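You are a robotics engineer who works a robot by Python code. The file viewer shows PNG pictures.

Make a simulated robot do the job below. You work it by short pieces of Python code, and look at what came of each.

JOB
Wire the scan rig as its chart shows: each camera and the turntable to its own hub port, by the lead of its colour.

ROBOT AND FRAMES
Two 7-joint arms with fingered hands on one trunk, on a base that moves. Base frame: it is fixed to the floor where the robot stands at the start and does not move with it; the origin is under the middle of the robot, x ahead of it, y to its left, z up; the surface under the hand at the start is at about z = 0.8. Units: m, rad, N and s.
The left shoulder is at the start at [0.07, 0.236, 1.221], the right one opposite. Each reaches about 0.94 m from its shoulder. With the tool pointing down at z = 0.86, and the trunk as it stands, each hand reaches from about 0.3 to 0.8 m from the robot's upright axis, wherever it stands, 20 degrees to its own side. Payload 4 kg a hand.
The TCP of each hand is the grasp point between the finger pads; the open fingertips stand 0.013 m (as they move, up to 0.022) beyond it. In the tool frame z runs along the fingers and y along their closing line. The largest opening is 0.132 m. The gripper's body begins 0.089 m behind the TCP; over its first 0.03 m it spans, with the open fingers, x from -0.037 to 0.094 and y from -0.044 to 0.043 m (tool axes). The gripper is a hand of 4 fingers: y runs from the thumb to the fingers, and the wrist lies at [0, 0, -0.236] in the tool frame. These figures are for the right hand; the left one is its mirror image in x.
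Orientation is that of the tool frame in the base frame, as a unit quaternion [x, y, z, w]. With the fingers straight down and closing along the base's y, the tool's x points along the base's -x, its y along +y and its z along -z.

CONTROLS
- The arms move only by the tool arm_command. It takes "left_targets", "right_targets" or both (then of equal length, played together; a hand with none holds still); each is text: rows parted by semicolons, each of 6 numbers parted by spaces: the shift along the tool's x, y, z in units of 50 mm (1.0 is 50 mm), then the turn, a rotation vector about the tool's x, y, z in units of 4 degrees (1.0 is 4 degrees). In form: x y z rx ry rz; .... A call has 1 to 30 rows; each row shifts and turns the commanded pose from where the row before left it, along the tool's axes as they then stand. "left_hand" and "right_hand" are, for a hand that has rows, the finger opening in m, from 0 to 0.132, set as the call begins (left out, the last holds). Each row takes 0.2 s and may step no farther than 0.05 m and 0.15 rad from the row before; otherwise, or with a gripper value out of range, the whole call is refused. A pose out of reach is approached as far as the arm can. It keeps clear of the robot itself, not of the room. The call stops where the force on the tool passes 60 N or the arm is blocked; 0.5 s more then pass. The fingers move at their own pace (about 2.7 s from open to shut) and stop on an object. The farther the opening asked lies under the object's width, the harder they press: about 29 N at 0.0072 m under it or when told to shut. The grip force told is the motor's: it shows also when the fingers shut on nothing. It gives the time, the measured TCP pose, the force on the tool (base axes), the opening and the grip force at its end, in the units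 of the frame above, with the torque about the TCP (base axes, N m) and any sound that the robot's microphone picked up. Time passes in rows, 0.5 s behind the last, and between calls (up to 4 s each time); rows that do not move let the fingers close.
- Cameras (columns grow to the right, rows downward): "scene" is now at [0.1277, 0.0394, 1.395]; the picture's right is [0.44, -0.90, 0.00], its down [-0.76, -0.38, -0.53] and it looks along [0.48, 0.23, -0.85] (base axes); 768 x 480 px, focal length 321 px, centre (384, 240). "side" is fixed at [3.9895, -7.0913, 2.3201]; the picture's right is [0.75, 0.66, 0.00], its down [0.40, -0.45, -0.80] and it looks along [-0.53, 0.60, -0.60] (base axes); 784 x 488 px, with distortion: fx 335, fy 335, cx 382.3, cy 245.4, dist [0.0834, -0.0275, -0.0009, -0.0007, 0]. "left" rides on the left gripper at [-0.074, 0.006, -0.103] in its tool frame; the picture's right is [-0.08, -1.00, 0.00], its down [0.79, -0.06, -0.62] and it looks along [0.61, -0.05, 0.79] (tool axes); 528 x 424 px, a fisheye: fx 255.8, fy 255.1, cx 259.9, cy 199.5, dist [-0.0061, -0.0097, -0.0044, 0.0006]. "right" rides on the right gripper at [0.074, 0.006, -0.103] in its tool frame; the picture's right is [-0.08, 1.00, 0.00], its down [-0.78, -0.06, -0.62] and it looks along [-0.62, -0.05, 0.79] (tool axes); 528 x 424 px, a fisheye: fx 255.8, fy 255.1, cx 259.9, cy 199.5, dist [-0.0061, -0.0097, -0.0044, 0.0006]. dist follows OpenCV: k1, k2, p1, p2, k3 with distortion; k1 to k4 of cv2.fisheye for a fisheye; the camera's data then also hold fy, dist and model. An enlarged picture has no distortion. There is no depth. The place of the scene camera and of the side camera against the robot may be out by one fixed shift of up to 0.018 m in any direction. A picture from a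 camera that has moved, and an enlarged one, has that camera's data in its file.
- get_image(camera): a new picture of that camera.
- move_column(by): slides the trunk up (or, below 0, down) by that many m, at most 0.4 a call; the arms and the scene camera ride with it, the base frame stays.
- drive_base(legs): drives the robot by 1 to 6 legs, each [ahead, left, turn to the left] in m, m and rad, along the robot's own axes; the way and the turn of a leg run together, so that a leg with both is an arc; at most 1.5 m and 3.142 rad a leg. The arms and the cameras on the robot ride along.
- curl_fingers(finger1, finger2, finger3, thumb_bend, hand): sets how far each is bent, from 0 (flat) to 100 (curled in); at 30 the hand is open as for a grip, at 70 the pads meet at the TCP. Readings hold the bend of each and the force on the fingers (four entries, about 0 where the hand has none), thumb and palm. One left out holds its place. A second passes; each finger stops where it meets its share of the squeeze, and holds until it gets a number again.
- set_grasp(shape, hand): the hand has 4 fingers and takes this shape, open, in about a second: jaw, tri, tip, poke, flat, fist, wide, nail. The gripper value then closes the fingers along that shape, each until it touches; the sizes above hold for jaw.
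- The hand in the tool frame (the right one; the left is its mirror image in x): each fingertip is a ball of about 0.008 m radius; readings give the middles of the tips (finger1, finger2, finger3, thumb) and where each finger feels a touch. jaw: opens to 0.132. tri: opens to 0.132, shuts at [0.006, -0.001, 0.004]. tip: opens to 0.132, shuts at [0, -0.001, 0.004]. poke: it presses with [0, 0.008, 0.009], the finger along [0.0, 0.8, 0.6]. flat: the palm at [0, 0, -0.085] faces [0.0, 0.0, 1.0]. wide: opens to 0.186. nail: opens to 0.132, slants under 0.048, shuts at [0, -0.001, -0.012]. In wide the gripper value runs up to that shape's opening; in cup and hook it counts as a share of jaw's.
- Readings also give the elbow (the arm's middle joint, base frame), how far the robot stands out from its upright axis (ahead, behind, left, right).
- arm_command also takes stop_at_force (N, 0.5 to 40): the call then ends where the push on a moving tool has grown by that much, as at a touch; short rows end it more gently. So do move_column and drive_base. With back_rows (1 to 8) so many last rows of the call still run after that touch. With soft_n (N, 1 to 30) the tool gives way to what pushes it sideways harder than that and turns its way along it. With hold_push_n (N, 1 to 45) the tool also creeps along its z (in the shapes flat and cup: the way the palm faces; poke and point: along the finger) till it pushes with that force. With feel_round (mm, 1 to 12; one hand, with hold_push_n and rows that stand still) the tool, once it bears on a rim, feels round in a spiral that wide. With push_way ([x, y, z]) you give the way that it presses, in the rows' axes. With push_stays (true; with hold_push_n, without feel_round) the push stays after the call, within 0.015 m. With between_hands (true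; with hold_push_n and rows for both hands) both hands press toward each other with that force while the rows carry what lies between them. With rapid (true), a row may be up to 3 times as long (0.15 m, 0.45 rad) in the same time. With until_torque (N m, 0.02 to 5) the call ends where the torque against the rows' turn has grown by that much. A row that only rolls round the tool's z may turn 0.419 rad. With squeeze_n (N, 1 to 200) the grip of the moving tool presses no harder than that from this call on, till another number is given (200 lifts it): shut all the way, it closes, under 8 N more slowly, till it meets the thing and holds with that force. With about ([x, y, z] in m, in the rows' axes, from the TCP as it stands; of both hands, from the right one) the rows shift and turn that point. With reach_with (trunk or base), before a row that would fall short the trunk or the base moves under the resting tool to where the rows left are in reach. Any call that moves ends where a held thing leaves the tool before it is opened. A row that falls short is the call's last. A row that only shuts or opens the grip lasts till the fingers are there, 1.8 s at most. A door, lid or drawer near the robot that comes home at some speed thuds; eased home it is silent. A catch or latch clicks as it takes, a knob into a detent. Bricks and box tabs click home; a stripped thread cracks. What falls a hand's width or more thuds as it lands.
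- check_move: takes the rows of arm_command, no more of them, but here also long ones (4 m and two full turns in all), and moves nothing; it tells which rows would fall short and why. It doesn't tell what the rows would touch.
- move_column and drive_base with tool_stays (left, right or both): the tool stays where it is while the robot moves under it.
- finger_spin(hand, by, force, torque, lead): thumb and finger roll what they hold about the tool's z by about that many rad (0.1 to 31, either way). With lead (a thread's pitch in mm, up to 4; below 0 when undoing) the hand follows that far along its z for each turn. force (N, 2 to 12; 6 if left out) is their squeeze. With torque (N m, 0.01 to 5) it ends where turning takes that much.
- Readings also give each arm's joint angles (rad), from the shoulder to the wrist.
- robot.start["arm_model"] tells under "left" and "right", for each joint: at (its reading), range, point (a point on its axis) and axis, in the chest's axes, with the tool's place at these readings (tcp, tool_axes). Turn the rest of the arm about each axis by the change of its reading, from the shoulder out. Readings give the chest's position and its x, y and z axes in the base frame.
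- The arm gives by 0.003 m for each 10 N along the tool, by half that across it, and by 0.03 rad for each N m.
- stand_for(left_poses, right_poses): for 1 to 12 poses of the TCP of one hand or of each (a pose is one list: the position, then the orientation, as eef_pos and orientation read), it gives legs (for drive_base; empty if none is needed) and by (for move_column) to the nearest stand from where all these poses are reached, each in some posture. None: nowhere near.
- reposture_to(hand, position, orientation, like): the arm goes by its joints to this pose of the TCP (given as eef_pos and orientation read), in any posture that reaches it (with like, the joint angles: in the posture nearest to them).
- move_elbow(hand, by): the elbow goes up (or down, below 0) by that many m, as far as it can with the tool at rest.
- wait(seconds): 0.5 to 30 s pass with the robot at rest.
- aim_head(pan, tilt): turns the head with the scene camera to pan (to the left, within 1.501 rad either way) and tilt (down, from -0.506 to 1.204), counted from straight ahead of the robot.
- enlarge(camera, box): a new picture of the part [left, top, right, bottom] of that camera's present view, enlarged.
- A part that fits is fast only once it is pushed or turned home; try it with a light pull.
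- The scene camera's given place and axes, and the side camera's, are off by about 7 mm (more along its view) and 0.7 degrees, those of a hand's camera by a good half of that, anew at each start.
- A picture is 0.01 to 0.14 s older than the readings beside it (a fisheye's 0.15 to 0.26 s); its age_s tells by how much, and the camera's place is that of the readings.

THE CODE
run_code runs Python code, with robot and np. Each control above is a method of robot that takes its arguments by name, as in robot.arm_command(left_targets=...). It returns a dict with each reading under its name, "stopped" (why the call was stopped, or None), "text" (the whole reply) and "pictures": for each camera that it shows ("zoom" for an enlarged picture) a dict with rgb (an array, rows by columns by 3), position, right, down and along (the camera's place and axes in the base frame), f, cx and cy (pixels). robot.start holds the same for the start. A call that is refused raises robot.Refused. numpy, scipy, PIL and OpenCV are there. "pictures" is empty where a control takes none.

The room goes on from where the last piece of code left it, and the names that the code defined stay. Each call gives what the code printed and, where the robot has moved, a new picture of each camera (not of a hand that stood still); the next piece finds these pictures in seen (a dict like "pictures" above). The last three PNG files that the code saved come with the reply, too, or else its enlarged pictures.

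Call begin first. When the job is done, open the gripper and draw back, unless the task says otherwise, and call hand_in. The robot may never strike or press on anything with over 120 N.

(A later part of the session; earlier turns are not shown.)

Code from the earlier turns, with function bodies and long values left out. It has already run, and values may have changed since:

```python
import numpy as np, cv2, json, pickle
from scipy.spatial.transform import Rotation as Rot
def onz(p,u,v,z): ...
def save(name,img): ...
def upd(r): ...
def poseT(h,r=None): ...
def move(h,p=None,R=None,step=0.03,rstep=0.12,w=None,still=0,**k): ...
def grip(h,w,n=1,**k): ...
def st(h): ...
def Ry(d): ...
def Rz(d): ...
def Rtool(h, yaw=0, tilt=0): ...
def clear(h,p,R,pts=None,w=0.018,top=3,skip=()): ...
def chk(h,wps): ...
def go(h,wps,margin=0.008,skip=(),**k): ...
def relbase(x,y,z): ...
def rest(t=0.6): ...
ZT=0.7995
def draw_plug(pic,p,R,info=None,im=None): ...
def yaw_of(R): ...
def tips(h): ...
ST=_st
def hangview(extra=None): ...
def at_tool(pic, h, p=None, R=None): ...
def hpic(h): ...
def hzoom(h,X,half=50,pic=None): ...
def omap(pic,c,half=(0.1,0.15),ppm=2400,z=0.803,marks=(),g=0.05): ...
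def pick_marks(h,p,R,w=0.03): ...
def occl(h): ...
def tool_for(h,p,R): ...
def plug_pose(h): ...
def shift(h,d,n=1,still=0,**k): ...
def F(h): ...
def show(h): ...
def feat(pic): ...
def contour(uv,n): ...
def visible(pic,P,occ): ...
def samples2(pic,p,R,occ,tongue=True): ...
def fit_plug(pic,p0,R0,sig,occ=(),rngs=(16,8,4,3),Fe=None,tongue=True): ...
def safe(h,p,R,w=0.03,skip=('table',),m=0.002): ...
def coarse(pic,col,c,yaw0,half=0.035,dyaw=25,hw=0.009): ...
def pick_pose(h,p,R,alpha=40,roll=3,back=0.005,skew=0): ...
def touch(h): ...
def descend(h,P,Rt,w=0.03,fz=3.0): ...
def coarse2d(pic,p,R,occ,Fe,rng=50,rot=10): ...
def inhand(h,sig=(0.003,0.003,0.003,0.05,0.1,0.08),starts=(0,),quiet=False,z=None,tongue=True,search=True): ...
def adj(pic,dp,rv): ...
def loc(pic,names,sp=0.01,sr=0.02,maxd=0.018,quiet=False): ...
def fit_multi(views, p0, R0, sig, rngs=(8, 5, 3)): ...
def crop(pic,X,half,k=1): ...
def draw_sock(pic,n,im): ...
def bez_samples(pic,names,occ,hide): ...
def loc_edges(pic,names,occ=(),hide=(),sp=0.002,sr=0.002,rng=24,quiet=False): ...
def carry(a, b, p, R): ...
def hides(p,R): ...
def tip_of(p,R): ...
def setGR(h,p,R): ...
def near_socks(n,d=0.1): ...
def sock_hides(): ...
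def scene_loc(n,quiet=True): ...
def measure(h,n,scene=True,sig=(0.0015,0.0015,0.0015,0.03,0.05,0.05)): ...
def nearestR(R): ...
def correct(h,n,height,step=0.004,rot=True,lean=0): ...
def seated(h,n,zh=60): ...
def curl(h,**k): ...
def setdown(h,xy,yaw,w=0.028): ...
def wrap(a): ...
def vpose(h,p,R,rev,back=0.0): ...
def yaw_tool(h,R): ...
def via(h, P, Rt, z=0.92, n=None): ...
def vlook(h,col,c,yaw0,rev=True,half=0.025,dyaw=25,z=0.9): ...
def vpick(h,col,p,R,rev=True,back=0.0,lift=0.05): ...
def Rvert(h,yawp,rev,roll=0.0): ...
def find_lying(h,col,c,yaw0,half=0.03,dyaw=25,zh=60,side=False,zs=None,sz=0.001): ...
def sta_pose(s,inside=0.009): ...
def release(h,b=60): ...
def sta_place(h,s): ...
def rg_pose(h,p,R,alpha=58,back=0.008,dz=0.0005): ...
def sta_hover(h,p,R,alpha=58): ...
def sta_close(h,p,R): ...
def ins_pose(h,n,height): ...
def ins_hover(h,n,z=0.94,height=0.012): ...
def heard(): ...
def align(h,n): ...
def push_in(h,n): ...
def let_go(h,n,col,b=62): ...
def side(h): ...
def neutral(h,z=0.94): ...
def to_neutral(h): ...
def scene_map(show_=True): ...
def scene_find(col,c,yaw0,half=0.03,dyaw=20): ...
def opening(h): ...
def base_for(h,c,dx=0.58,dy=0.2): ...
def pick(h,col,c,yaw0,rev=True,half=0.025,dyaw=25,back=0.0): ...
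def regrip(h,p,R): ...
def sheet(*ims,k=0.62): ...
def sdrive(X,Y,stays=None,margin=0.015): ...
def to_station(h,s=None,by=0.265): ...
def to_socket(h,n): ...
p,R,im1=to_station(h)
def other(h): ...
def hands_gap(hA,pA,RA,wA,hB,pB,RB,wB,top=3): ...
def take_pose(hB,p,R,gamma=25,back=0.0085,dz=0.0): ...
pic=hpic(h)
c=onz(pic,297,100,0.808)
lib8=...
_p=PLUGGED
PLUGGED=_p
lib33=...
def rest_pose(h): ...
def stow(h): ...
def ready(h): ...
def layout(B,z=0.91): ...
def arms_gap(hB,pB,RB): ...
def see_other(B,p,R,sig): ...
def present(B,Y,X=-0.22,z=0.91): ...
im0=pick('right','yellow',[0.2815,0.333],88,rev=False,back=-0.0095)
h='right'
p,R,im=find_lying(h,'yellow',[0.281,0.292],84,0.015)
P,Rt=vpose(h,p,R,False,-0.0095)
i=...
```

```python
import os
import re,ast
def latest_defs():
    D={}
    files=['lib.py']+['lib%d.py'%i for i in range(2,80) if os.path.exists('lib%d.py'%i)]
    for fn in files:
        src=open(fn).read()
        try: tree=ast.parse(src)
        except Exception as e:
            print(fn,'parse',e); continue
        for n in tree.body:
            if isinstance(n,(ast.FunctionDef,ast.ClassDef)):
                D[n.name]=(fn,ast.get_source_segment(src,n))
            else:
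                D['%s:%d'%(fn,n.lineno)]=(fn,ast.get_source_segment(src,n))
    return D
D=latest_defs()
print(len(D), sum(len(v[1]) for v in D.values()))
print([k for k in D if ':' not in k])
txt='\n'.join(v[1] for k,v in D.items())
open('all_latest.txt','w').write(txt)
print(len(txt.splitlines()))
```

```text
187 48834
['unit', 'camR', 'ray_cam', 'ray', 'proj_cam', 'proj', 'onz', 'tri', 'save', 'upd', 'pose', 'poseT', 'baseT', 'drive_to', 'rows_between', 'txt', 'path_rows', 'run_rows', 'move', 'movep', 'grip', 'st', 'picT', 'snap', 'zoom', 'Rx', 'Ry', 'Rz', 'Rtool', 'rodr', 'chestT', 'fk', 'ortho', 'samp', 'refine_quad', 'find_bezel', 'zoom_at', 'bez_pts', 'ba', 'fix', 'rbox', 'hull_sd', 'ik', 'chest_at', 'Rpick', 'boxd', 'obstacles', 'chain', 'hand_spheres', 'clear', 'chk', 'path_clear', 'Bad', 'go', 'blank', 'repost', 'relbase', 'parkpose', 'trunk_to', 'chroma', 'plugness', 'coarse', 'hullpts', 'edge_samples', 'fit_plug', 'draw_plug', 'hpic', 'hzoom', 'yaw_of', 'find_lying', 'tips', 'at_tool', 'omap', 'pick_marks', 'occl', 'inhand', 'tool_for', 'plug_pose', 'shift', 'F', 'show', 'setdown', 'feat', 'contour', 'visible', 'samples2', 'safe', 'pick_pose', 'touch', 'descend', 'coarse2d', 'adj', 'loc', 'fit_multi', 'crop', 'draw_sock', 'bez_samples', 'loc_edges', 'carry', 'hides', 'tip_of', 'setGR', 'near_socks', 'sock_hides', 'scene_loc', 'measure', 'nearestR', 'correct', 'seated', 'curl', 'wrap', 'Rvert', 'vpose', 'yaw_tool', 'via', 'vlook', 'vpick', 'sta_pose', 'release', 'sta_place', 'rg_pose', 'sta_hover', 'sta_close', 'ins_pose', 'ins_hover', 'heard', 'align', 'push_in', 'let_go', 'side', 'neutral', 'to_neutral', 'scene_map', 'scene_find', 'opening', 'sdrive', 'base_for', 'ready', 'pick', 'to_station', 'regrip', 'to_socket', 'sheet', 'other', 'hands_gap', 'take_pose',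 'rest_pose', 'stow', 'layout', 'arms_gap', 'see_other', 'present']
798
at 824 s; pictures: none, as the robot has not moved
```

View /workdir/runs/start0/all_latest.txt

```text
     1	import numpy as np, cv2, json, pickle
     2	from PIL import Image
     3	from scipy.spatial.transform import Rotation as Rot
     4	from scipy.optimize import least_squares
     5	np.set_printoptions(precision=4, suppress=True, linewidth=160)
     6	def unit(v):
     7	    v=np.array(v,float); return v/np.linalg.norm(v)
     8	def camR(p):
     9	    M=np.column_stack([p['right'],p['down'],p['along']]).astype(float)
    10	    U,_,Vt=np.linalg.svd(M); return U@Vt
    11	def ray_cam(p,u,v):
    12	    fx=p['f']; fy=p.get('fy',fx)
    13	    x=(u-p['cx'])/fx; y=(v-p['cy'])/fy
    14	    if p.get('model')=='fisheye':
    15	        k=p['dist']; rd=np.hypot(x,y); th=rd
    16	        for _ in range(20):
    17	            th=rd/(1+k[0]*th**2+k[1]*th**4+k[2]*th**6+k[3]*th**8)
    18	        s=np.sin(th)/max(rd,1e-9)
    19	        return np.array([x*s,y*s,np.cos(th)])
    20	    return unit([x,y,1])
    21	def ray(p,u,v):
    22	    return np.array(p['position'],float), camR(p)@ray_cam(p,u,v)
    23	def proj_cam(p,X):
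    24	    X=np.atleast_2d(X); fx=p['f']; fy=p.get('fy',fx)
    25	    if p.get('model')=='fisheye':
    26	        k=p['dist']; r=np.hypot(X[:,0],X[:,1]); th=np.arctan2(r,X[:,2])
    27	        rd=th*(1+k[0]*th**2+k[1]*th**4+k[2]*th**6+k[3]*th**8); s=rd/np.maximum(r,1e-9)
    28	        return np.column_stack([p['cx']+fx*X[:,0]*s,p['cy']+fy*X[:,1]*s])
    29	    return np.column_stack([p['cx']+fx*X[:,0]/X[:,2],p['cy']+fy*X[:,1]/X[:,2]])
    30	def proj(p,X):
    31	    X=np.atleast_2d(np.array(X,float))
    32	    return proj_cam(p,(X-np.array(p['position']))@camR(p))
    33	def onz(p,u,v,z):
    34	    o,d=ray(p,u,v); return o+d*(z-o[2])/d[2]
    35	def tri(rays):
    36	    A=np.zeros((3,3)); b=np.zeros(3)
    37	    for o,d in rays:
    38	        M=np.eye(3)-np.outer(d,d); A+=M; b+=M@o
    39	    X=np.linalg.solve(A,b)
    40	    return X,[float(np.linalg.norm(np.cross(X-o,d))) for o,d in rays]
    41	def save(name,img):
    42	    Image.fromarray(np.ascontiguousarray(img)).save(name if name.endswith('.png') else name+'.png')
    43	th=np.radians(22.9)
    44	RT=Rot.from_euler('z',th).as_matrix()
    45	toT=lambda X: np.array(X,float)@RT
    46	fromT=lambda X: np.array(X,float)@RT.T
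    47	ST={}
    48	def upd(r):
    49	    if 'left_eef_pos' in r: ST['r']=r
    50	    for l in r['text'].split('\n'):
    51	        k=l.split(':')[0]
    52	        if not (k.startswith(('left_','right_','time','trunk travel','robot x','stands out','chest','head pan','at ')) or 'joints allow' in k): print('  >',l[:330] if not l.startswith('stopped in row') else l.split(';')[0])
    53	    return r
    54	def pose(r,h):
    55	    return np.array(r[h+'_eef_pos']), Rot.from_quat(r[h+'_orientation']).as_matrix()
    56	def poseT(h,r=None):
    57	    p,R=pose(r or ST['r'],h); return toT(p), RT.T@R
    58	def baseT():
    59	    x,y,a=ST['r']['robot x, y, heading']; p=toT([x,y,0]); return np.array([p[0],p[1],a-th])
    60	def drive_to(X,Y,a=0.0,**k):
    61	    b=baseT(); d=np.array([X-b[0],Y-b[1]]); da=a-b[2]
    62	    c,s=np.cos(b[2]),np.sin(b[2]); d=np.array([c*d[0]+s*d[1],-s*d[0]+c*d[1]])
    63	    if abs(da)>1e-3:
    64	        M=np.array([[np.sin(da),np.cos(da)-1],[1-np.cos(da),np.sin(da)]])/da
    65	        d=np.linalg.solve(M,d)
    66	    r=upd(robot.drive_base(legs=[[float(d[0]),float(d[1]),float(da)]],**k)); return r
    67	def rows_between(p0,R0,p1,R1,step=0.03,rstep=0.12,n=None):
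    68	    rv=Rot.from_matrix(R0.T@R1).as_rotvec()
    69	    if n is None: n=int(max(1,np.ceil(np.linalg.norm(p1-p0)/step-1e-9),np.ceil(np.linalg.norm(rv)/rstep-1e-9)))
    70	    rows=[]; Rk=R0.copy(); dR=Rot.from_rotvec(rv/n).as_matrix()
    71	    for i in range(n):
    72	        rows.append(np.r_[Rk.T@(p1-p0)/n/0.05, rv/n/np.radians(4)]); Rk=Rk@dR
    73	    return rows
    74	def txt(rows): return '; '.join(' '.join('%.5f'%x for x in r) for r in rows)
    75	def path_rows(h,wps,step=0.03,rstep=0.12):
    76	    p,R=poseT(h); rows=[]
    77	    for p1,R1 in wps:
    78	        p1=p if p1 is None else np.array(p1,float); R1=R if R1 is None else R1
    79	        rows+=rows_between(p,R,p1,R1,step,rstep); p,R=p1,R1
    80	    return rows
    81	def run_rows(h,rows,w=None,**k):
    82	    for i in range(0,len(rows),30):
    83	        a={h+'_targets':txt(rows[i:i+30])}
    84	        if w is not None and i==0: a[h+'_hand']=float(w)
    85	        r=upd(robot.arm_command(**a,**k))
    86	        if r['stopped']: break
    87	    return r
    88	def move(h,p=None,R=None,step=0.03,rstep=0.12,w=None,still=0,**k):
    89	    return run_rows(h,path_rows(h,[(p,R)],step,rstep)+[np.zeros(6)]*still,w,**k)
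    90	def movep(h,wps,step=0.03,rstep=0.12,w=None,still=0,**k):
    91	    return run_rows(h,path_rows(h,wps,step,rstep)+[np.zeros(6)]*still,w,**k)
    92	def grip(h,w,n=1,**k):
    93	    return run_rows(h,[np.zeros(6)]*n,w,**k)
    94	def st(h):
    95	    r=ST['r']; p,R=poseT(h)
    96	    print(h,'p',p,'z',R[:,2],'y',R[:,1],'w',r[h+'_width'],'gf',r[h+'_gripper_force'],'F',toT(r.get(h+'_mean force',r[h+'_wrist_force'])).round(1),'q',r[h+'_joint angles'],'elb',toT(r[h+'_elbow']).round(2))
    97	def picT(p):
    98	    q=dict(p)
    99	    for k in ['position','right','down','along']: q[k]=toT(p[k])
   100	    return q
   101	def snap(c):
   102	    r=robot.get_image(camera=c); return picT(r['pictures'][c])
   103	def zoom(c,box):
   104	    r=robot.enlarge(camera=c,box=[int(round(b)) for b in box]); return picT(r['pictures']['zoom'])
   105	def Rx(d): return Rot.from_euler('x',d,degrees=True).as_matrix()
   106	def Ry(d): return Rot.from_euler('y',d,degrees=True).as_matrix()
   107	def Rz(d): return Rot.from_euler('z',d,degrees=True).as_matrix()
   108	def Rtool(h,yaw=0,tilt=0):
   109	    # yaw 0: hand camera toward the robot; tilt>0: fingers point away from the camera side (insert), <0 toward it (pick)
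   110	    R0=np.diag([-1.,1,-1]) if h=='right' else np.diag([1.,-1,-1])
   111	    return Rz(yaw)@Ry(-tilt)@R0
   112	AM={h:{k:np.array(v) for k,v in robot.start['arm_model'][h].items()} for h in ['left','right']}
   113	def rodr(a,t):
   114	    K=np.array([[0,-a[2],a[1]],[a[2],0,-a[0]],[-a[1],a[0],0]]); return np.eye(3)+np.sin(t)*K+(1-np.cos(t))*K@K
   115	def chestT(r=None):
   116	    r=r or ST['r']; return toT(r['chest position']), RT.T@np.array(r['chest axes']).T
   117	def fk(h,q,ch=None):
   118	    m=AM[h]; cp,cR=ch if ch is not None else chestT()
   119	    R=cR.copy(); t=cp.copy(); pts=[]; axs=[]
   120	    for i in range(7):
   121	        a=unit(m['axis'][i]); p=m['point'][i]
   122	        pts.append(R@p+t); axs.append(R@a)
   123	        Ri=rodr(a,q[i]-m['at'][i]); t=R@(p-Ri@p)+t; R=R@Ri
   124	    return R@m['tcp']+t, R@m['tool_axes'].T, np.array(pts), np.array(axs)
   125	from scipy.ndimage import map_coordinates, gaussian_filter, gaussian_filter1d
   126	import time
   127	def ortho(pic,c,half=(0.025,0.025),ppm=10000):
   128	    # rows: X decreasing (far at top), cols: Y decreasing (left at left)
   129	    xs=c[0]+half[0]-np.arange(int(2*half[0]*ppm))/ppm; ys=c[1]+half[1]-np.arange(int(2*half[1]*ppm))/ppm
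   130	    XX,YY=np.meshgrid(xs,ys,indexing='ij')
   131	    P=np.column_stack([XX.ravel(),YY.ravel(),np.full(XX.size,c[2])])
   132	    uv=(proj(pic,P)-0.5).reshape(len(xs),len(ys),2).astype(np.float32)
   133	    return cv2.remap(pic['rgb'],uv[...,0],uv[...,1],cv2.INTER_LINEAR),xs,ys
   134	def samp(g,uv): return map_coordinates(g,[uv[...,1]-0.5,uv[...,0]-0.5],order=1,mode='nearest')
   135	def refine_quad(g,q,rng=4):
   136	    lines=[]; res=[]; cen=q.mean(0)
   137	    for i in range(4):
   138	        a,b=q[i],q[(i+1)%4]; t=unit(b-a); n=np.array([-t[1],t[0]])
   139	        if n@(a-cen)<0: n=-n
   140	        s=np.linspace(0.12,0.88,24); o=np.arange(-rng,rng+.01,0.25)
   141	        P=a+s[:,None]*(b-a); V=samp(g,P[:,None,:]+o[None,:,None]*n)
   142	        D=-gaussian_filter1d(V,3,axis=1,order=1,mode='nearest'); k=D.argmax(1)
   143	        E=P+o[k][:,None]*n
   144	        vx,vy,x0,y0=cv2.fitLine(E.astype(np.float32),cv2.DIST_HUBER,0.3,0.01,0.01).ravel()
   145	        nn=np.array([-vy,vx]); lines.append(np.r_[nn,-nn@[x0,y0]]); res.append(np.std(E@nn-nn@[x0,y0]))
   146	    out=[]
   147	    for i in range(4):
   148	        x=np.cross(lines[i-1],lines[i]); out.append(x[:2]/x[2])
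   149	    return np.array(out),max(res)
   150	def find_bezel(pic,c,half=(0.03,0.03),maxd=0.018):
   151	    im,xs,ys=ortho(pic,c,half,5000); g=cv2.GaussianBlur(im.min(2),(0,0),1.0)
   152	    best=None
   153	    for t in [40,55,70,90,110,140,170]:
   154	        cs,_=cv2.findContours((g>t).astype(np.uint8),cv2.RETR_CCOMP,cv2.CHAIN_APPROX_NONE)
   155	        for k in cs:
   156	            (u,v),(w,h),an=cv2.minAreaRect(k); W,H=max(w,h)/5,min(w,h)/5
   157	            if not(23<W<31 and 15<H<22): continue
   158	            fill=cv2.contourArea(k)/(w*h); d=np.hypot(u-im.shape[1]/2,v-im.shape[0]/2)/5000
   159	            if fill>0.88 and d<maxd and (best is None or fill>best[0]): best=(fill,cv2.boxPoints(((u,v),(w,h),an)))
   160	    if best is None: return None
   161	    B=np.array([[xs[0]-v/5000,ys[0]-u/5000,c[2]] for u,v in best[1]]); m=B.mean(0)
   162	    B=B[np.argsort(np.arctan2(B[:,1]-m[1],B[:,0]-m[0]))]   # (-,-),(+,-),(+,+),(-,+)
   163	    q=proj(pic,B); H,W=pic['rgb'].shape[:2]
   164	    if q.min()<4 or q[:,0].max()>W-4 or q[:,1].max()>H-4: return None
   165	    G=pic['rgb'].astype(float).mean(2)
   166	    q,e=refine_quad(G,q,5); q,e=refine_quad(G,q,2.5)
   167	    return (q,e) if e<0.5 else None
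   168	def zoom_at(cam,pic,X,half=44):
   169	    c=proj(pic,X)[0]; H,W=pic['rgb'].shape[:2]
   170	    hx,hy=(half,half) if np.isscalar(half) else half
   171	    c=np.clip(c,[hx,hy],[W-hx,H-hy])
   172	    return zoom(cam,[c[0]-hx,c[1]-hy,c[0]+hx,c[1]+hy])
   173	BEZ=[0.027,0.018]
   174	SG=np.array([[-1,-1],[1,-1],[1,1],[-1,1]])/2
   175	def bez_pts(c,yaw,W,H): return c+np.column_stack([SG[:,0]*H,SG[:,1]*W,np.zeros(4)])@Rz(yaw).T
   176	def ba(verbose=True,sp=0.0004,sr=0.0025):
   177	    names=sorted({o[1] for o in OBS}); nv=len(VIEWS); ns=len(names); ix={n:i for i,n in enumerate(names)}
   178	    x0=np.r_[CAL['left'],CAL['right'],BEZ,np.concatenate([np.r_[SOCK[n],SYAW.get(n,0)] for n in names]),np.zeros(6*nv)]
   179	    WV=np.array([[v.get('w',1.0)] for v in VIEWS])
   180	    def unpack(x): return {'left':x[:6],'right':x[6:12]},x[12:14],x[14:14+4*ns].reshape(ns,4),x[14+4*ns:].reshape(nv,6)
   181	    def f(x):
   182	        cal,bz,S,V=unpack(x); cams=[]; out=[]
   183	        for v,e in zip(VIEWS,V):
   184	            d=cal[v['h']]; dR=Rot.from_rotvec(e[3:]).as_matrix(); tp=v['tool'][0]
   185	            cams.append((tp+e[:3]+dR@(v['pos']+v['R']@d[:3]-tp), dR@v['R']@Rot.from_rotvec(d[3:]).as_matrix()))
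   186	        B=[bez_pts(s[:3],s[3],*bz) for s in S]
   187	        for vi,n,rays in OBS:
   188	            X=(B[ix[n]]-cams[vi][0])@cams[vi][1]; X/=np.linalg.norm(X,axis=1)[:,None]
   189	            out.append(((X-rays)/0.0005).ravel())
   190	        out+= [x[:3]/0.004,x[3:6]/0.008,x[6:9]/0.004,x[9:12]/0.008,(V[:,:3]/sp*WV).ravel(),(V[:,3:]/sr*WV).ravel(),(x[12:14]-[0.026,0.018])/0.00001,(S[:,2]-S[:,2].mean())/0.0005]
   191	        return np.concatenate(out)
   192	    s=least_squares(f,x0,x_scale='jac',loss='soft_l1',f_scale=2); cal,bz,S,V=unpack(s.x)
   193	    CAL.update(cal); BEZ[:]=bz
   194	    for n in names: SOCK[n]=S[ix[n],:3].copy(); SYAW[n]=S[ix[n],3]
   195	    if verbose:
   196	        print('rms',np.sqrt(np.mean(s.fun[:12*len(OBS)]**2))*0.5,'mrad; bezel',bz*1000)
   197	        for h in cal: print(h,cal[h][:3]*1000,np.degrees(cal[h][3:]))
   198	        for n in names: print(n,SOCK[n],round(SYAW[n],1),sum(o[1]==n for o in OBS),end='; ')
   199	        print(); print(np.column_stack([V[:,:3]*1000,np.degrees(V[:,3:])]).round(2)[WV[:,0]==1])
   200	def fix(pic,h):
   201	    d=CAL[h]; R=camR(pic); q=dict(pic); q['position']=pic['position']+R@d[:3]; R=R@Rot.from_rotvec(d[3:]).as_matrix()
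   202	    q['right'],q['down'],q['along']=R.T; return q
   203	from scipy.spatial import ConvexHull
   204	_sp=np.array([[np.cos(a)*np.cos(b),np.sin(a)*np.cos(b),np.sin(b)] for a in np.radians([0,30,60,90]) for b in np.radians([0,30,60])]+[[0,0,1]])
   205	_sg=np.array([[i,j,k] for i in(-1,1) for j in(-1,1) for k in(-1,1)])
   206	def rbox(L,W,H,r):   # plug frame: x along the plug to its tongue, origin in the middle of the body
   207	    return np.concatenate([(np.array([L,W,H])/2-r+_sp*r)*s for s in _sg])
   208	def hull_sd(uv,P):
   209	    E=ConvexHull(uv).equations; return (P@E[:,:2].T+E[:,2]).max(1)
   210	def ik(h,p,R,ch,q0,iters=150,qpref=None):
   211	    lo,hi=AM[h]['range'].T.copy(); lo[1]=-0.1; lo[3]=0.3; hi[1]=max(1.5,q0[1]); mid=(lo+hi)/2; hw=(hi-lo)/2; q=np.array(q0,float)
   212	    for it in range(iters):
   213	        p1,R1,pts,ax=fk(h,q,ch); e=np.r_[p-p1,Rot.from_matrix(R@R1.T).as_rotvec()*0.3]
   214	        J=np.vstack([np.cross(ax,p1-pts).T,ax.T*0.3]); Ji=J.T@np.linalg.inv(J@J.T+1e-4*np.eye(6))
   215	        s=(q-mid)/hw; g=-s**5/hw*0.6 if qpref is None else (qpref-q)*0.0
   216	        n=np.linalg.svd(J)[2][-1]
   217	        dq=Ji@e+n*(n@g)*(it<iters-10); m=np.abs(dq).max()
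   218	        if m>0.3: dq*=0.3/m
   219	        q=np.clip(q+dq,lo,hi)
   220	        if m<1e-3: break
   221	    return q,np.linalg.norm(e),np.abs((q-mid)/hw).max(),pts
   222	def chest_at(X,Y,Z,a=0): return np.array([X,Y,Z]),Rz(a)
   223	def Rpick(h,yaw_plug,alpha=40,roll=4,skew=0):
   224	    # yaw_plug: heading of the plug's tongue in the table frame (deg)
   225	    R=Rtool(h,yaw_plug-180,-alpha); a=Rz(yaw_plug)@[1,0,0]
   226	    y=R[:,1]; s=np.sign(np.cross(a,y)[2])
   227	    R=Rot.from_rotvec(a*s*np.radians(roll)).as_matrix()@R
   228	    return Rz(s*skew)@R
   229	HEADZ={1:1.085,2:0.953,3:1.065,4:0.934,5:0.934,6:1.065,7:0.953,8:1.085}
   230	PLUGGED={}
[798 lines total]
```

View /workdir/runs/start0/all_latest.txt

```text
   230	PLUGGED={}
   231	def boxd(P,lo,hi):
   232	    q=np.maximum(np.array(lo)-P,P-np.array(hi)); return np.linalg.norm(np.maximum(q,0),axis=1)+np.minimum(q.max(1),0)
   233	def obstacles():
   234	    O={}
   235	    for k in range(1,9):
   236	        s=SOCK['c%d'%k]; px=s[0]+0.055; hz=HEADZ[k]
   237	        O['stand%d'%k]=([s[0]-0.04,s[1]-0.023,0.8],[s[0]+0.07,s[1]+0.023,0.830])
   238	        O['pole%d'%k]=([px-0.006,s[1]-0.006,0.8],[px+0.006,s[1]+0.006,hz])
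   239	        O['head%d'%k]=([px-0.03,s[1]-0.03-0.02*(k<5),hz-0.026],[px+0.03,s[1]+0.03+0.02*(k>4),hz+0.026])
   240	    O['hub']=([0.4855,-0.186,0.8],[0.538,0.2515,0.830])
   241	    O['ttbase']=([0.562,-0.053,0.8],[0.79,0.117,0.830]); O['platter']=([0.62,-0.045,0.8],[0.77,0.108,0.852]); O['cube']=([0.65,-0.015,0.8],[0.745,0.08,0.93])
   242	    O['chart']=([0.87,-0.20,0.98],[0.93,0.27,1.42]); O['chartleg']=([0.88,-0.15,0.7],[0.95,0.22,1.0]); O['table']=([0.215,-0.52,0.76],[0.915,0.59,0.80])
   243	    for n in PLUGGED: s=SOCK[n]; O['plug_'+n]=(s+[-0.006,-0.009,0],s+[0.006,0.009,0.03]); O['boot_'+n]=(s+[-0.004,-0.004,0],s+[0.004,0.004,0.045])
   244	    return O
   245	def chain(pts,rs,name):
   246	    out=[]
   247	    for i in range(len(pts)-1):
   248	        a,b=np.array(pts[i],float),np.array(pts[i+1],float); n=max(2,int(np.linalg.norm(b-a)/(0.5*rs[i]))+1)
   249	        out+=[(name,a+(b-a)*t,rs[i]+(rs[i+1]-rs[i])*t) for t in np.linspace(0,1,n)]
   250	    return out
   251	def hand_spheres(h,w=0.018):
   252	    a=w/2; S=chain([(0,-a-.0085,.004),(0,-a-.019,-.017),(0,-a-.041,-.047),(0,-.03,-.09)],[.0095,.011,.012,.014],'thumb')
   253	    S+=chain([(0,a+.008,.005),(0,a+.027,-.012),(0,a+.042,-.046),(0,.035,-.09)],[.008,.009,.010,.012],'finger')
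   254	    for x in(-.023,.023): S+=chain([(x,.101,-.010),(x,.07,-.048),(x,.035,-.09)],[.008,.010,.012],'spare')
   255	    S+=[('palm',np.array([0,0,-.115]),.048),('cam',np.array([.078,.006,-.108]),.021)]+chain([(.08,.006,-.12),(.04,.006,-.15)],[.008,.008],'cam')
   256	    S+=chain([(0,0,-.15),(0,0,-.24)],[.04,.05],'wrist')
   257	    P=np.array([s[1] for s in S]); P[:,0]*=1 if h=='right' else -1
   258	    return [s[0] for s in S],P,np.array([s[2] for s in S])
   259	def clear(h,p,R,pts=None,w=0.018,top=3,skip=()):
   260	    N,P,r=hand_spheres(h,w); P=P@R.T+p; N=list(N)
   261	    if pts is not None:
   262	        S=chain([pts[5],pts[4],pts[3],pts[1]],[.05,.052,.065,.07],'arm'); N+=[s[0] for s in S]; P=np.vstack([P,[s[1] for s in S]]); r=np.r_[r,[s[2] for s in S]]
   263	    out=[]
   264	    for n,(lo,hi) in obstacles().items():
   265	        if n in skip: continue
   266	        d=boxd(P,lo,hi)-r; i=d.argmin(); out.append((round(float(d[i]),4),n,N[i]))
   267	    return sorted(out)[:top]
   268	def chk(h,wps):
   269	    p,R=poseT(h); rows=[]
   270	    for p1,R1 in wps:
   271	        p1=p if p1 is None else np.array(p1,float); R1=R if R1 is None else R1
   272	        rows+=rows_between(p,R,p1,R1,n=1); p,R=p1,R1
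   273	    return robot.check_move(**{h+'_targets':txt(rows)})
   274	def path_clear(h,wps,w=None,skip=()):
   275	    p,R=poseT(h); q=np.array(ST['r'][h+'_joint angles']); ch=chestT(); worst=(9,); w=(ST['r'][h+'_fingertips'][1][1]-ST['r'][h+'_fingertips'][3][1]-0.0165) if w is None else w
   276	    for j,(p1,R1) in enumerate(wps):
   277	        p1=p if p1 is None else np.array(p1,float); R1=R if R1 is None else R1
   278	        rv=Rot.from_matrix(R.T@R1).as_rotvec(); n=int(max(1,np.ceil(np.linalg.norm(p1-p)/0.02),np.ceil(np.linalg.norm(rv)/0.1)))
   279	        for t in np.arange(1,n+1)/n:
   280	            pk=p+(p1-p)*t; Rk=R@Rot.from_rotvec(rv*t).as_matrix(); q,e,m,pts=ik(h,pk,Rk,ch,q,8)
   281	            c=clear(h,pk,Rk,pts,w,1,skip)[0]
   282	            if c[0]<worst[0]: worst=c+(j,round(t,2))
   283	        p,R=p1,R1
   284	    return worst
   285	class Bad(Exception): pass
   286	def go(h,wps,margin=0.008,skip=(),**k):
   287	    c=chk(h,wps); s=str(c.get(h+' hand would fall short',''))
   288	    if 'row' in s: raise Bad(s)
   289	    wc=path_clear(h,wps,k.get('w'),skip)
   290	    if wc[0]<margin: raise Bad('clearance %s'%(wc,))
   291	    r=movep(h,wps,**k)
   292	    if r['stopped']: raise Bad('stopped')
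   293	    return r
   294	def blank(): save('a',np.zeros((8,8,3),np.uint8))
   295	QN={'right':np.array([0.6,0.8,-1.0,1.6,-0.3,-0.3,0.0]),'left':np.array([0.6,0.8,-1.0,1.6,-0.3,-0.3,0.0])}
   296	def repost(h,p,R,q=None):
   297	    if q is None: q=ik(h,np.array(p,float),R,chestT(),QN[h])[0]
   298	    return upd(robot.reposture_to(hand=h,position=fromT(p).tolist(),orientation=Rot.from_matrix(RT@R).as_quat().tolist(),like=[float(x) for x in q]))
   299	def relbase(x,y,z):
   300	    b=baseT(); return np.array([b[0],b[1],0])+Rz(np.degrees(b[2]))@[x,y,z]
   301	def parkpose(h,z=0.98):
   302	    s=1 if h=='left' else -1
   303	    return relbase(0.50,0.42*s,z), Rtool(h,np.degrees(baseT()[2]),45)
   304	def trunk_to(Z):
   305	    d=Z-ST['r']['chest position'][2]
   306	    if abs(d)>0.005: upd(robot.move_column(by=float(d)))
   307	ZT=0.7995
   308	COL=dict(red=(160,40,32),orange=(195,92,28),yellow=(200,165,40),green=(55,125,55),teal=(38,120,108),blue=(45,78,125),purple=(95,50,112),pink=(200,105,125),white=(205,195,178))
   309	BODY=rbox(0.030,0.018,0.012,0.0018)
   310	TONGUE=np.array([[x,y*a,z*b] for x,a,b in[(0.015,0.006,0.00225),(0.022,0.006,0.00225),(0.0238,0.0053,0.001)] for y in(-1,1) for z in(-1,1)])
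   311	BOOT=np.array([[x,r*np.cos(a),r*np.sin(a)] for x,r in[(-0.015,0.0045),(-0.025,0.0033),(-0.03,0.0025)] for a in np.linspace(0,2*np.pi,10,endpoint=False)])
   312	def chroma(f):
   313	    f=np.asarray(f,float)+4; return f/f.sum(-1,keepdims=True)
   314	def plugness(img,col,s=0.06):
   315	    d=np.linalg.norm(chroma(cv2.GaussianBlur(img,(0,0),1.0))-chroma(col),axis=-1); return np.exp(-0.5*(d/s)**2)
   316	def coarse(pic,col,c,yaw0,half=0.035,dyaw=25,hw=0.009):
   317	    ppm=2000; im,xs,ys=ortho(pic,np.array([c[0],c[1],ZT+(0.008 if hw>0.008 else 0.013)]),(half+0.025,half+0.025),ppm)
   318	    m=plugness(im,COL[col],0.05 if col=='white' else 0.07).astype(np.float32); best=None; g=np.arange(-48,49)/ppm; KX,KY=np.meshgrid(-g,-g,indexing='ij')
   319	    for yaw in yaw0+np.arange(-dyaw,dyaw+.1,2.5):
   320	        a=np.radians(yaw); u=KX*np.cos(a)+KY*np.sin(a); v=-KX*np.sin(a)+KY*np.cos(a)
   321	        i=(abs(u)<0.015)&(abs(v)<hw); o=(abs(u)<0.02)&(abs(v)<hw+0.006)&~i
   322	        S=cv2.filter2D(m,-1,(i/i.sum()-o/o.sum()).astype(np.float32))[50:-50,50:-50]; k=np.unravel_index(S.argmax(),S.shape)
   323	        if best is None or S[k]>best[0]: best=(S[k],xs[k[0]+50],ys[k[1]+50],yaw)
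   324	    return best
   325	def hullpts(uv): return uv[ConvexHull(uv).vertices]
   326	def edge_samples(pic,p,R,occl,n=140):
   327	    uv=hullpts(proj(pic,BODY@R.T+p)); uv=np.vstack([uv,uv[:1]]); L=np.r_[0,np.cumsum(np.linalg.norm(np.diff(uv,axis=0),axis=1))]
   328	    s=np.linspace(0,L[-1],n,endpoint=False); P=np.column_stack([np.interp(s,L,uv[:,0]),np.interp(s,L,uv[:,1])])
   329	    k=np.searchsorted(L,s,side='right')-1; t=uv[k+1]-uv[k]; t/=np.linalg.norm(t,axis=1)[:,None]+1e-9; N=np.column_stack([t[:,1],-t[:,0]])
   330	    ok=(hull_sd(proj(pic,BOOT@R.T+p),P)>6)
   331	    if (pic['position']-p)@R[:,0]>0.013: ok&=hull_sd(proj(pic,TONGUE@R.T+p),P)>4
   332	    for c,r in occl:
   333	        u=proj(pic,c)[0]; d=np.linalg.norm(c-pic['position']); D=np.array([camR(pic)@ray_cam(pic,*q) for q in P])
   334	        ok&=np.linalg.norm(np.cross(c-pic['position'],D),axis=1)>r
   335	    H,W=pic['rgb'].shape[:2]; ok&=(P[:,0]>6)&(P[:,0]<W-6)&(P[:,1]>6)&(P[:,1]<H-6)
   336	    return P[ok],N[ok]
   337	def fit_plug(pic,p0,R0,sig,occ=(),rngs=(16,8,4,3),Fe=None,tongue=True):
   338	    Fe=Fe or feat(pic); sig=np.array(sig,float); x=np.zeros(6)
   339	    get=lambda x:(p0+R0@(x[:3]*sig[:3]),R0@Rot.from_rotvec(x[3:]*sig[3:]).as_matrix())
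   340	    def dist(p,R,E,T):
   341	        return np.where(T,hull_sd(proj(pic,TONGUE@R.T+p),E),hull_sd(proj(pic,BODY@R.T+p),E))
   342	    for rng in rngs:
   343	        p,R=get(x); P,N,T=samples2(pic,p,R,occ,tongue); o=np.arange(-rng-3,rng+3.01,0.5); U=P[:,None,:]+o[None,:,None]*N[:,None,:]
   344	        G=np.sqrt(sum(gaussian_filter1d(samp(g,U),2,axis=1,order=1,mode='nearest')**2 for g in Fe))[:,6:-6]
   345	        k=(G*np.exp(-0.5*(o[6:-6]/(1.3*rng))**2)).argmax(1); E=P+o[6:-6][k][:,None]*N; gk=G[np.arange(len(k)),k]; w=np.clip(gk/0.03,0.1,1)*np.where(T,0.6,1)
   346	        def res(x):
   347	            d=dist(*get(x),E,T)/0.7; c=max(1.0,rng/4)
   348	            return np.r_[w*np.sign(d)*c*np.sqrt(np.log1p((d/c)**2))*0.5,x]
   349	        x=least_squares(res,x,x_scale=np.r_[0.001/sig[:3],0.05/sig[3:]],max_nfev=15).x
   350	    p,R=get(x); d=dist(p,R,E,T)
   351	    return p,R,dict(E=E,inl=float(np.mean(abs(d)<1.5)),score=float(np.mean(np.clip(gk/0.02,0,1)*np.exp(-0.5*(d/1.0)**2))),n=len(E),d=np.r_[x[:3]*sig[:3]*1000,np.degrees(x[3:]*sig[3:])].round(2))
   352	def draw_plug(pic,p,R,info=None,im=None):
   353	    im=pic['rgb'].copy() if im is None else im
   354	    for M,c in[(BODY,(0,255,255)),(TONGUE,(0,255,0))]:
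   355	        cv2.polylines(im,[np.int32((hullpts(proj(pic,M@R.T+p))-0.5)*16)],True,c,1,cv2.LINE_AA,4)
   356	    if info:
   357	        for e in info['E']: im[int(e[1]),int(e[0])]=(255,0,0)
   358	    return im
   359	def hpic(h): return at_tool(snap(h),h)
   360	def hzoom(h,X,half=50,pic=None):
   361	    if pic is None:
   362	        pic=at_tool(dict(f=255.8,fy=255.1,cx=259.9,cy=199.5,dist=[-0.0061,-0.0097,-0.0044,0.0006],model='fisheye',rgb=np.zeros((424,528,3),np.uint8)),h)
   363	    return at_tool(zoom_at(h,pic,X,half),h)
   364	def yaw_of(R): return float(np.degrees(np.arctan2(R[1,0],R[0,0])))
   365	def find_lying(h,col,c,yaw0,half=0.03,dyaw=25,zh=60,side=False,zs=None,sz=0.001):
   366	    zs=ZT if zs is None else zs; c0=np.array(c[:2],float); starts=[]
   367	    if half>0:
   368	        for it in range(2):
   369	            z=hzoom(h,[c[0],c[1],zs+0.006],zh); zz=dict(z); zz['position']=z['position']-[0,0,zs-ZT]
   370	            s,x,y,yaw=coarse(zz,col,c,yaw0,half,dyaw,0.006 if side else 0.009)
   371	            if np.hypot(x-c[0],y-c[1])<0.008: break
   372	            c=[x,y]; half=0.01
   373	        starts=[(x,y,yaw)]
   374	    else: z=hzoom(h,[c[0],c[1],zs+0.006],zh); starts=[(c[0],c[1],yaw0)]; s=0
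   375	    Fe=feat(z); best=None; oc=occl(h); x,y,yaw=starts[0]
   376	    for d in ['s',0,0.003,-0.003]:
   377	        p0=np.array([x,y,zs+(0.009 if side else 0.006)]); R0=Rz(yaw)@Rx(90*side)
   378	        if d=='s':
   379	            p1,R1=coarse2d(z,p0,R0,oc,Fe); o=z['position']; p0=o+(p1-o)*(p0[2]-o[2])/(p1[2]-o[2]); R0=Rz(yaw_of(R1))@Rx(90*side)
   380	        else: p0=p0+R0[:,0]*d
   381	        c=fit_plug(z,p0,R0,[0.003,sz,0.003,0.02,0.1,0.02] if side else [0.003,0.003,sz,0.02,0.02,0.1],oc,Fe=Fe,rngs=(12,7,4,3))
   382	        if best is None or c[2]['score']>best[2]['score']: best=c
   383	        if best[2]['score']>0.8: break
   384	    p,R,info=best; print(col,'p',p,'yaw %.1f'%yaw_of(R),'inl %.2f score %.2f'%(info['inl'],info['score']))
   385	    ST['score']=info['score']; return p,R,draw_plug(z,p,R,info)
   386	def tips(h):
   387	    p,R=poseT(h); T=np.array(ST['r'][h+'_fingertips']); return T@R.T+p
   388	MOUNT={}
   389	for hh,sx in [('left',-1),('right',1)]:
   390	    D=[Rot.from_matrix(v['tool'][1].T@v['R']) for v in VIEWS if v['h']==hh]
   391	    MOUNT[hh]=(np.mean([v['tool'][1].T@(v['pos']-v['tool'][0]) for v in VIEWS if v['h']==hh],0),Rot.concatenate(D).mean().as_matrix())
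   392	def at_tool(pic,h,p=None,R=None):
   393	    # the picture with its camera put where the tool reading says (noise-free between tool and camera)
   394	    if p is None: p,R=poseT(h)
   395	    q=dict(pic); q['position']=p+R@MOUNT[h][0]; q['right'],q['down'],q['along']=(R@MOUNT[h][1]).T
   396	    return fix(q,h)
   397	def omap(pic,c,half=(0.1,0.15),ppm=2400,z=0.803,marks=(),g=0.05):
   398	    im,xs,ys=ortho(pic,np.array([c[0],c[1],z]),half,ppm); im=im.copy()
   399	    uv=lambda P:(int((ys[0]-P[1])*ppm),int((xs[0]-P[0])*ppm))
   400	    for X in np.arange(np.ceil(xs[-1]/g)*g,xs[0],g):
   401	        cv2.putText(im,'%.2f'%X,(2,uv((X,0))[1]+4),0,0.4,(255,255,255))
   402	        for Y in np.arange(np.ceil(ys[-1]/g)*g,ys[0],g): cv2.drawMarker(im,uv((X,Y)),(255,255,255),0,5)
   403	    for Y in np.arange(np.ceil(ys[-1]/g)*g,ys[0],g): cv2.putText(im,'%.2f'%Y,(uv((0,Y))[0]-15,12),0,0.4,(255,255,255))
   404	    for P,r in marks: cv2.circle(im,uv(P),int(r*ppm),(0,255,255),1)
   405	    return im
   406	def pick_marks(h,p,R,w=0.03):
   407	    return [(p+R@x,r) for x,r in [([0,-w/2-.009,.003],.0105),([0,w/2+.008,.005],.008),([(-.023 if h=='right' else .023),.102,-.012],.008)]]
   408	def occl(h):
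   409	    T=tips(h); p,R=poseT(h); return [(T[1],0.0095),(T[3],0.0115),(T[1]+R@[0,.008,-.008],0.0095),(T[3]+R@[0,-.004,-.01],0.0115),(T[3]+R@[0,-.009,-.02],0.012)]
   410	GR={}
   411	def inhand(h,sig=(0.003,0.003,0.003,0.05,0.1,0.08),starts=(0,),quiet=False,z=None,tongue=True,search=True):
   412	    pt,Rt=poseT(h); g=GR[h]; z=z or hzoom(h,pt+Rt@(g[0]+g[1]@[0.004,0,0]),55); Fe=feat(z); best=None; oc=occl(h)
   413	    for s in starts:
   414	        D=Ry(s); p,R=pt+Rt@(PIN+D@(g[0]-PIN)),Rt@D@g[1]
   415	        if search: p,R=coarse2d(z,p,R,oc,Fe)
   416	        p,R,info=fit_plug(z,p,R,sig,oc,Fe=Fe,tongue=tongue,rngs=(10,6,4,3))
   417	        if best is None or info['score']>best[2]['score']: best=(p,R,info)
   418	    p,R,info=best; old=GR[h]; GR[h]=((p-pt)@Rt,Rt.T@R); a=GR[h][1][:,0]; ST['score']=info['score']
   419	    if not quiet: print('inhand: pinch in plug',((PIN-GR[h][0])@GR[h][1]*1000).round(1),'gamma %.1f'%np.degrees(np.arctan2(abs(a[0]),a[2])),'change',((GR[h][0]-old[0])@old[1]*1000).round(1),np.degrees(Rot.from_matrix(old[1].T@GR[h][1]).as_rotvec()).round(1),'inl %.2f score %.2f'%(info['inl'],info['score']))
   420	    return draw_plug(z,p,R,info)
   421	def tool_for(h,p,R):
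   422	    Rt=R@GR[h][1].T; return np.array(p,float)-Rt@GR[h][0],Rt
   423	def plug_pose(h):
   424	    pt,Rt=poseT(h); return pt+Rt@GR[h][0],Rt@GR[h][1]
   425	def shift(h,d,n=1,still=0,**k):
   426	    p,R=poseT(h); return run_rows(h,[np.r_[R.T@np.array(d,float)/n/0.05,0,0,0]]*n+[np.zeros(6)]*still,**k)
   427	def F(h):
   428	    r=ST['r']; return toT(r.get(h+'_mean force',r[h+'_wrist_force']))
   429	def show(h):
   430	    r=ST['r']; print(h,r[h+'_shape'],'w',r[h+'_width'],'bend',r[h+'_bend'],'ff',r[h+'_finger forces'],'tips',r[h+'_fingertips'])
[798 lines total]
```

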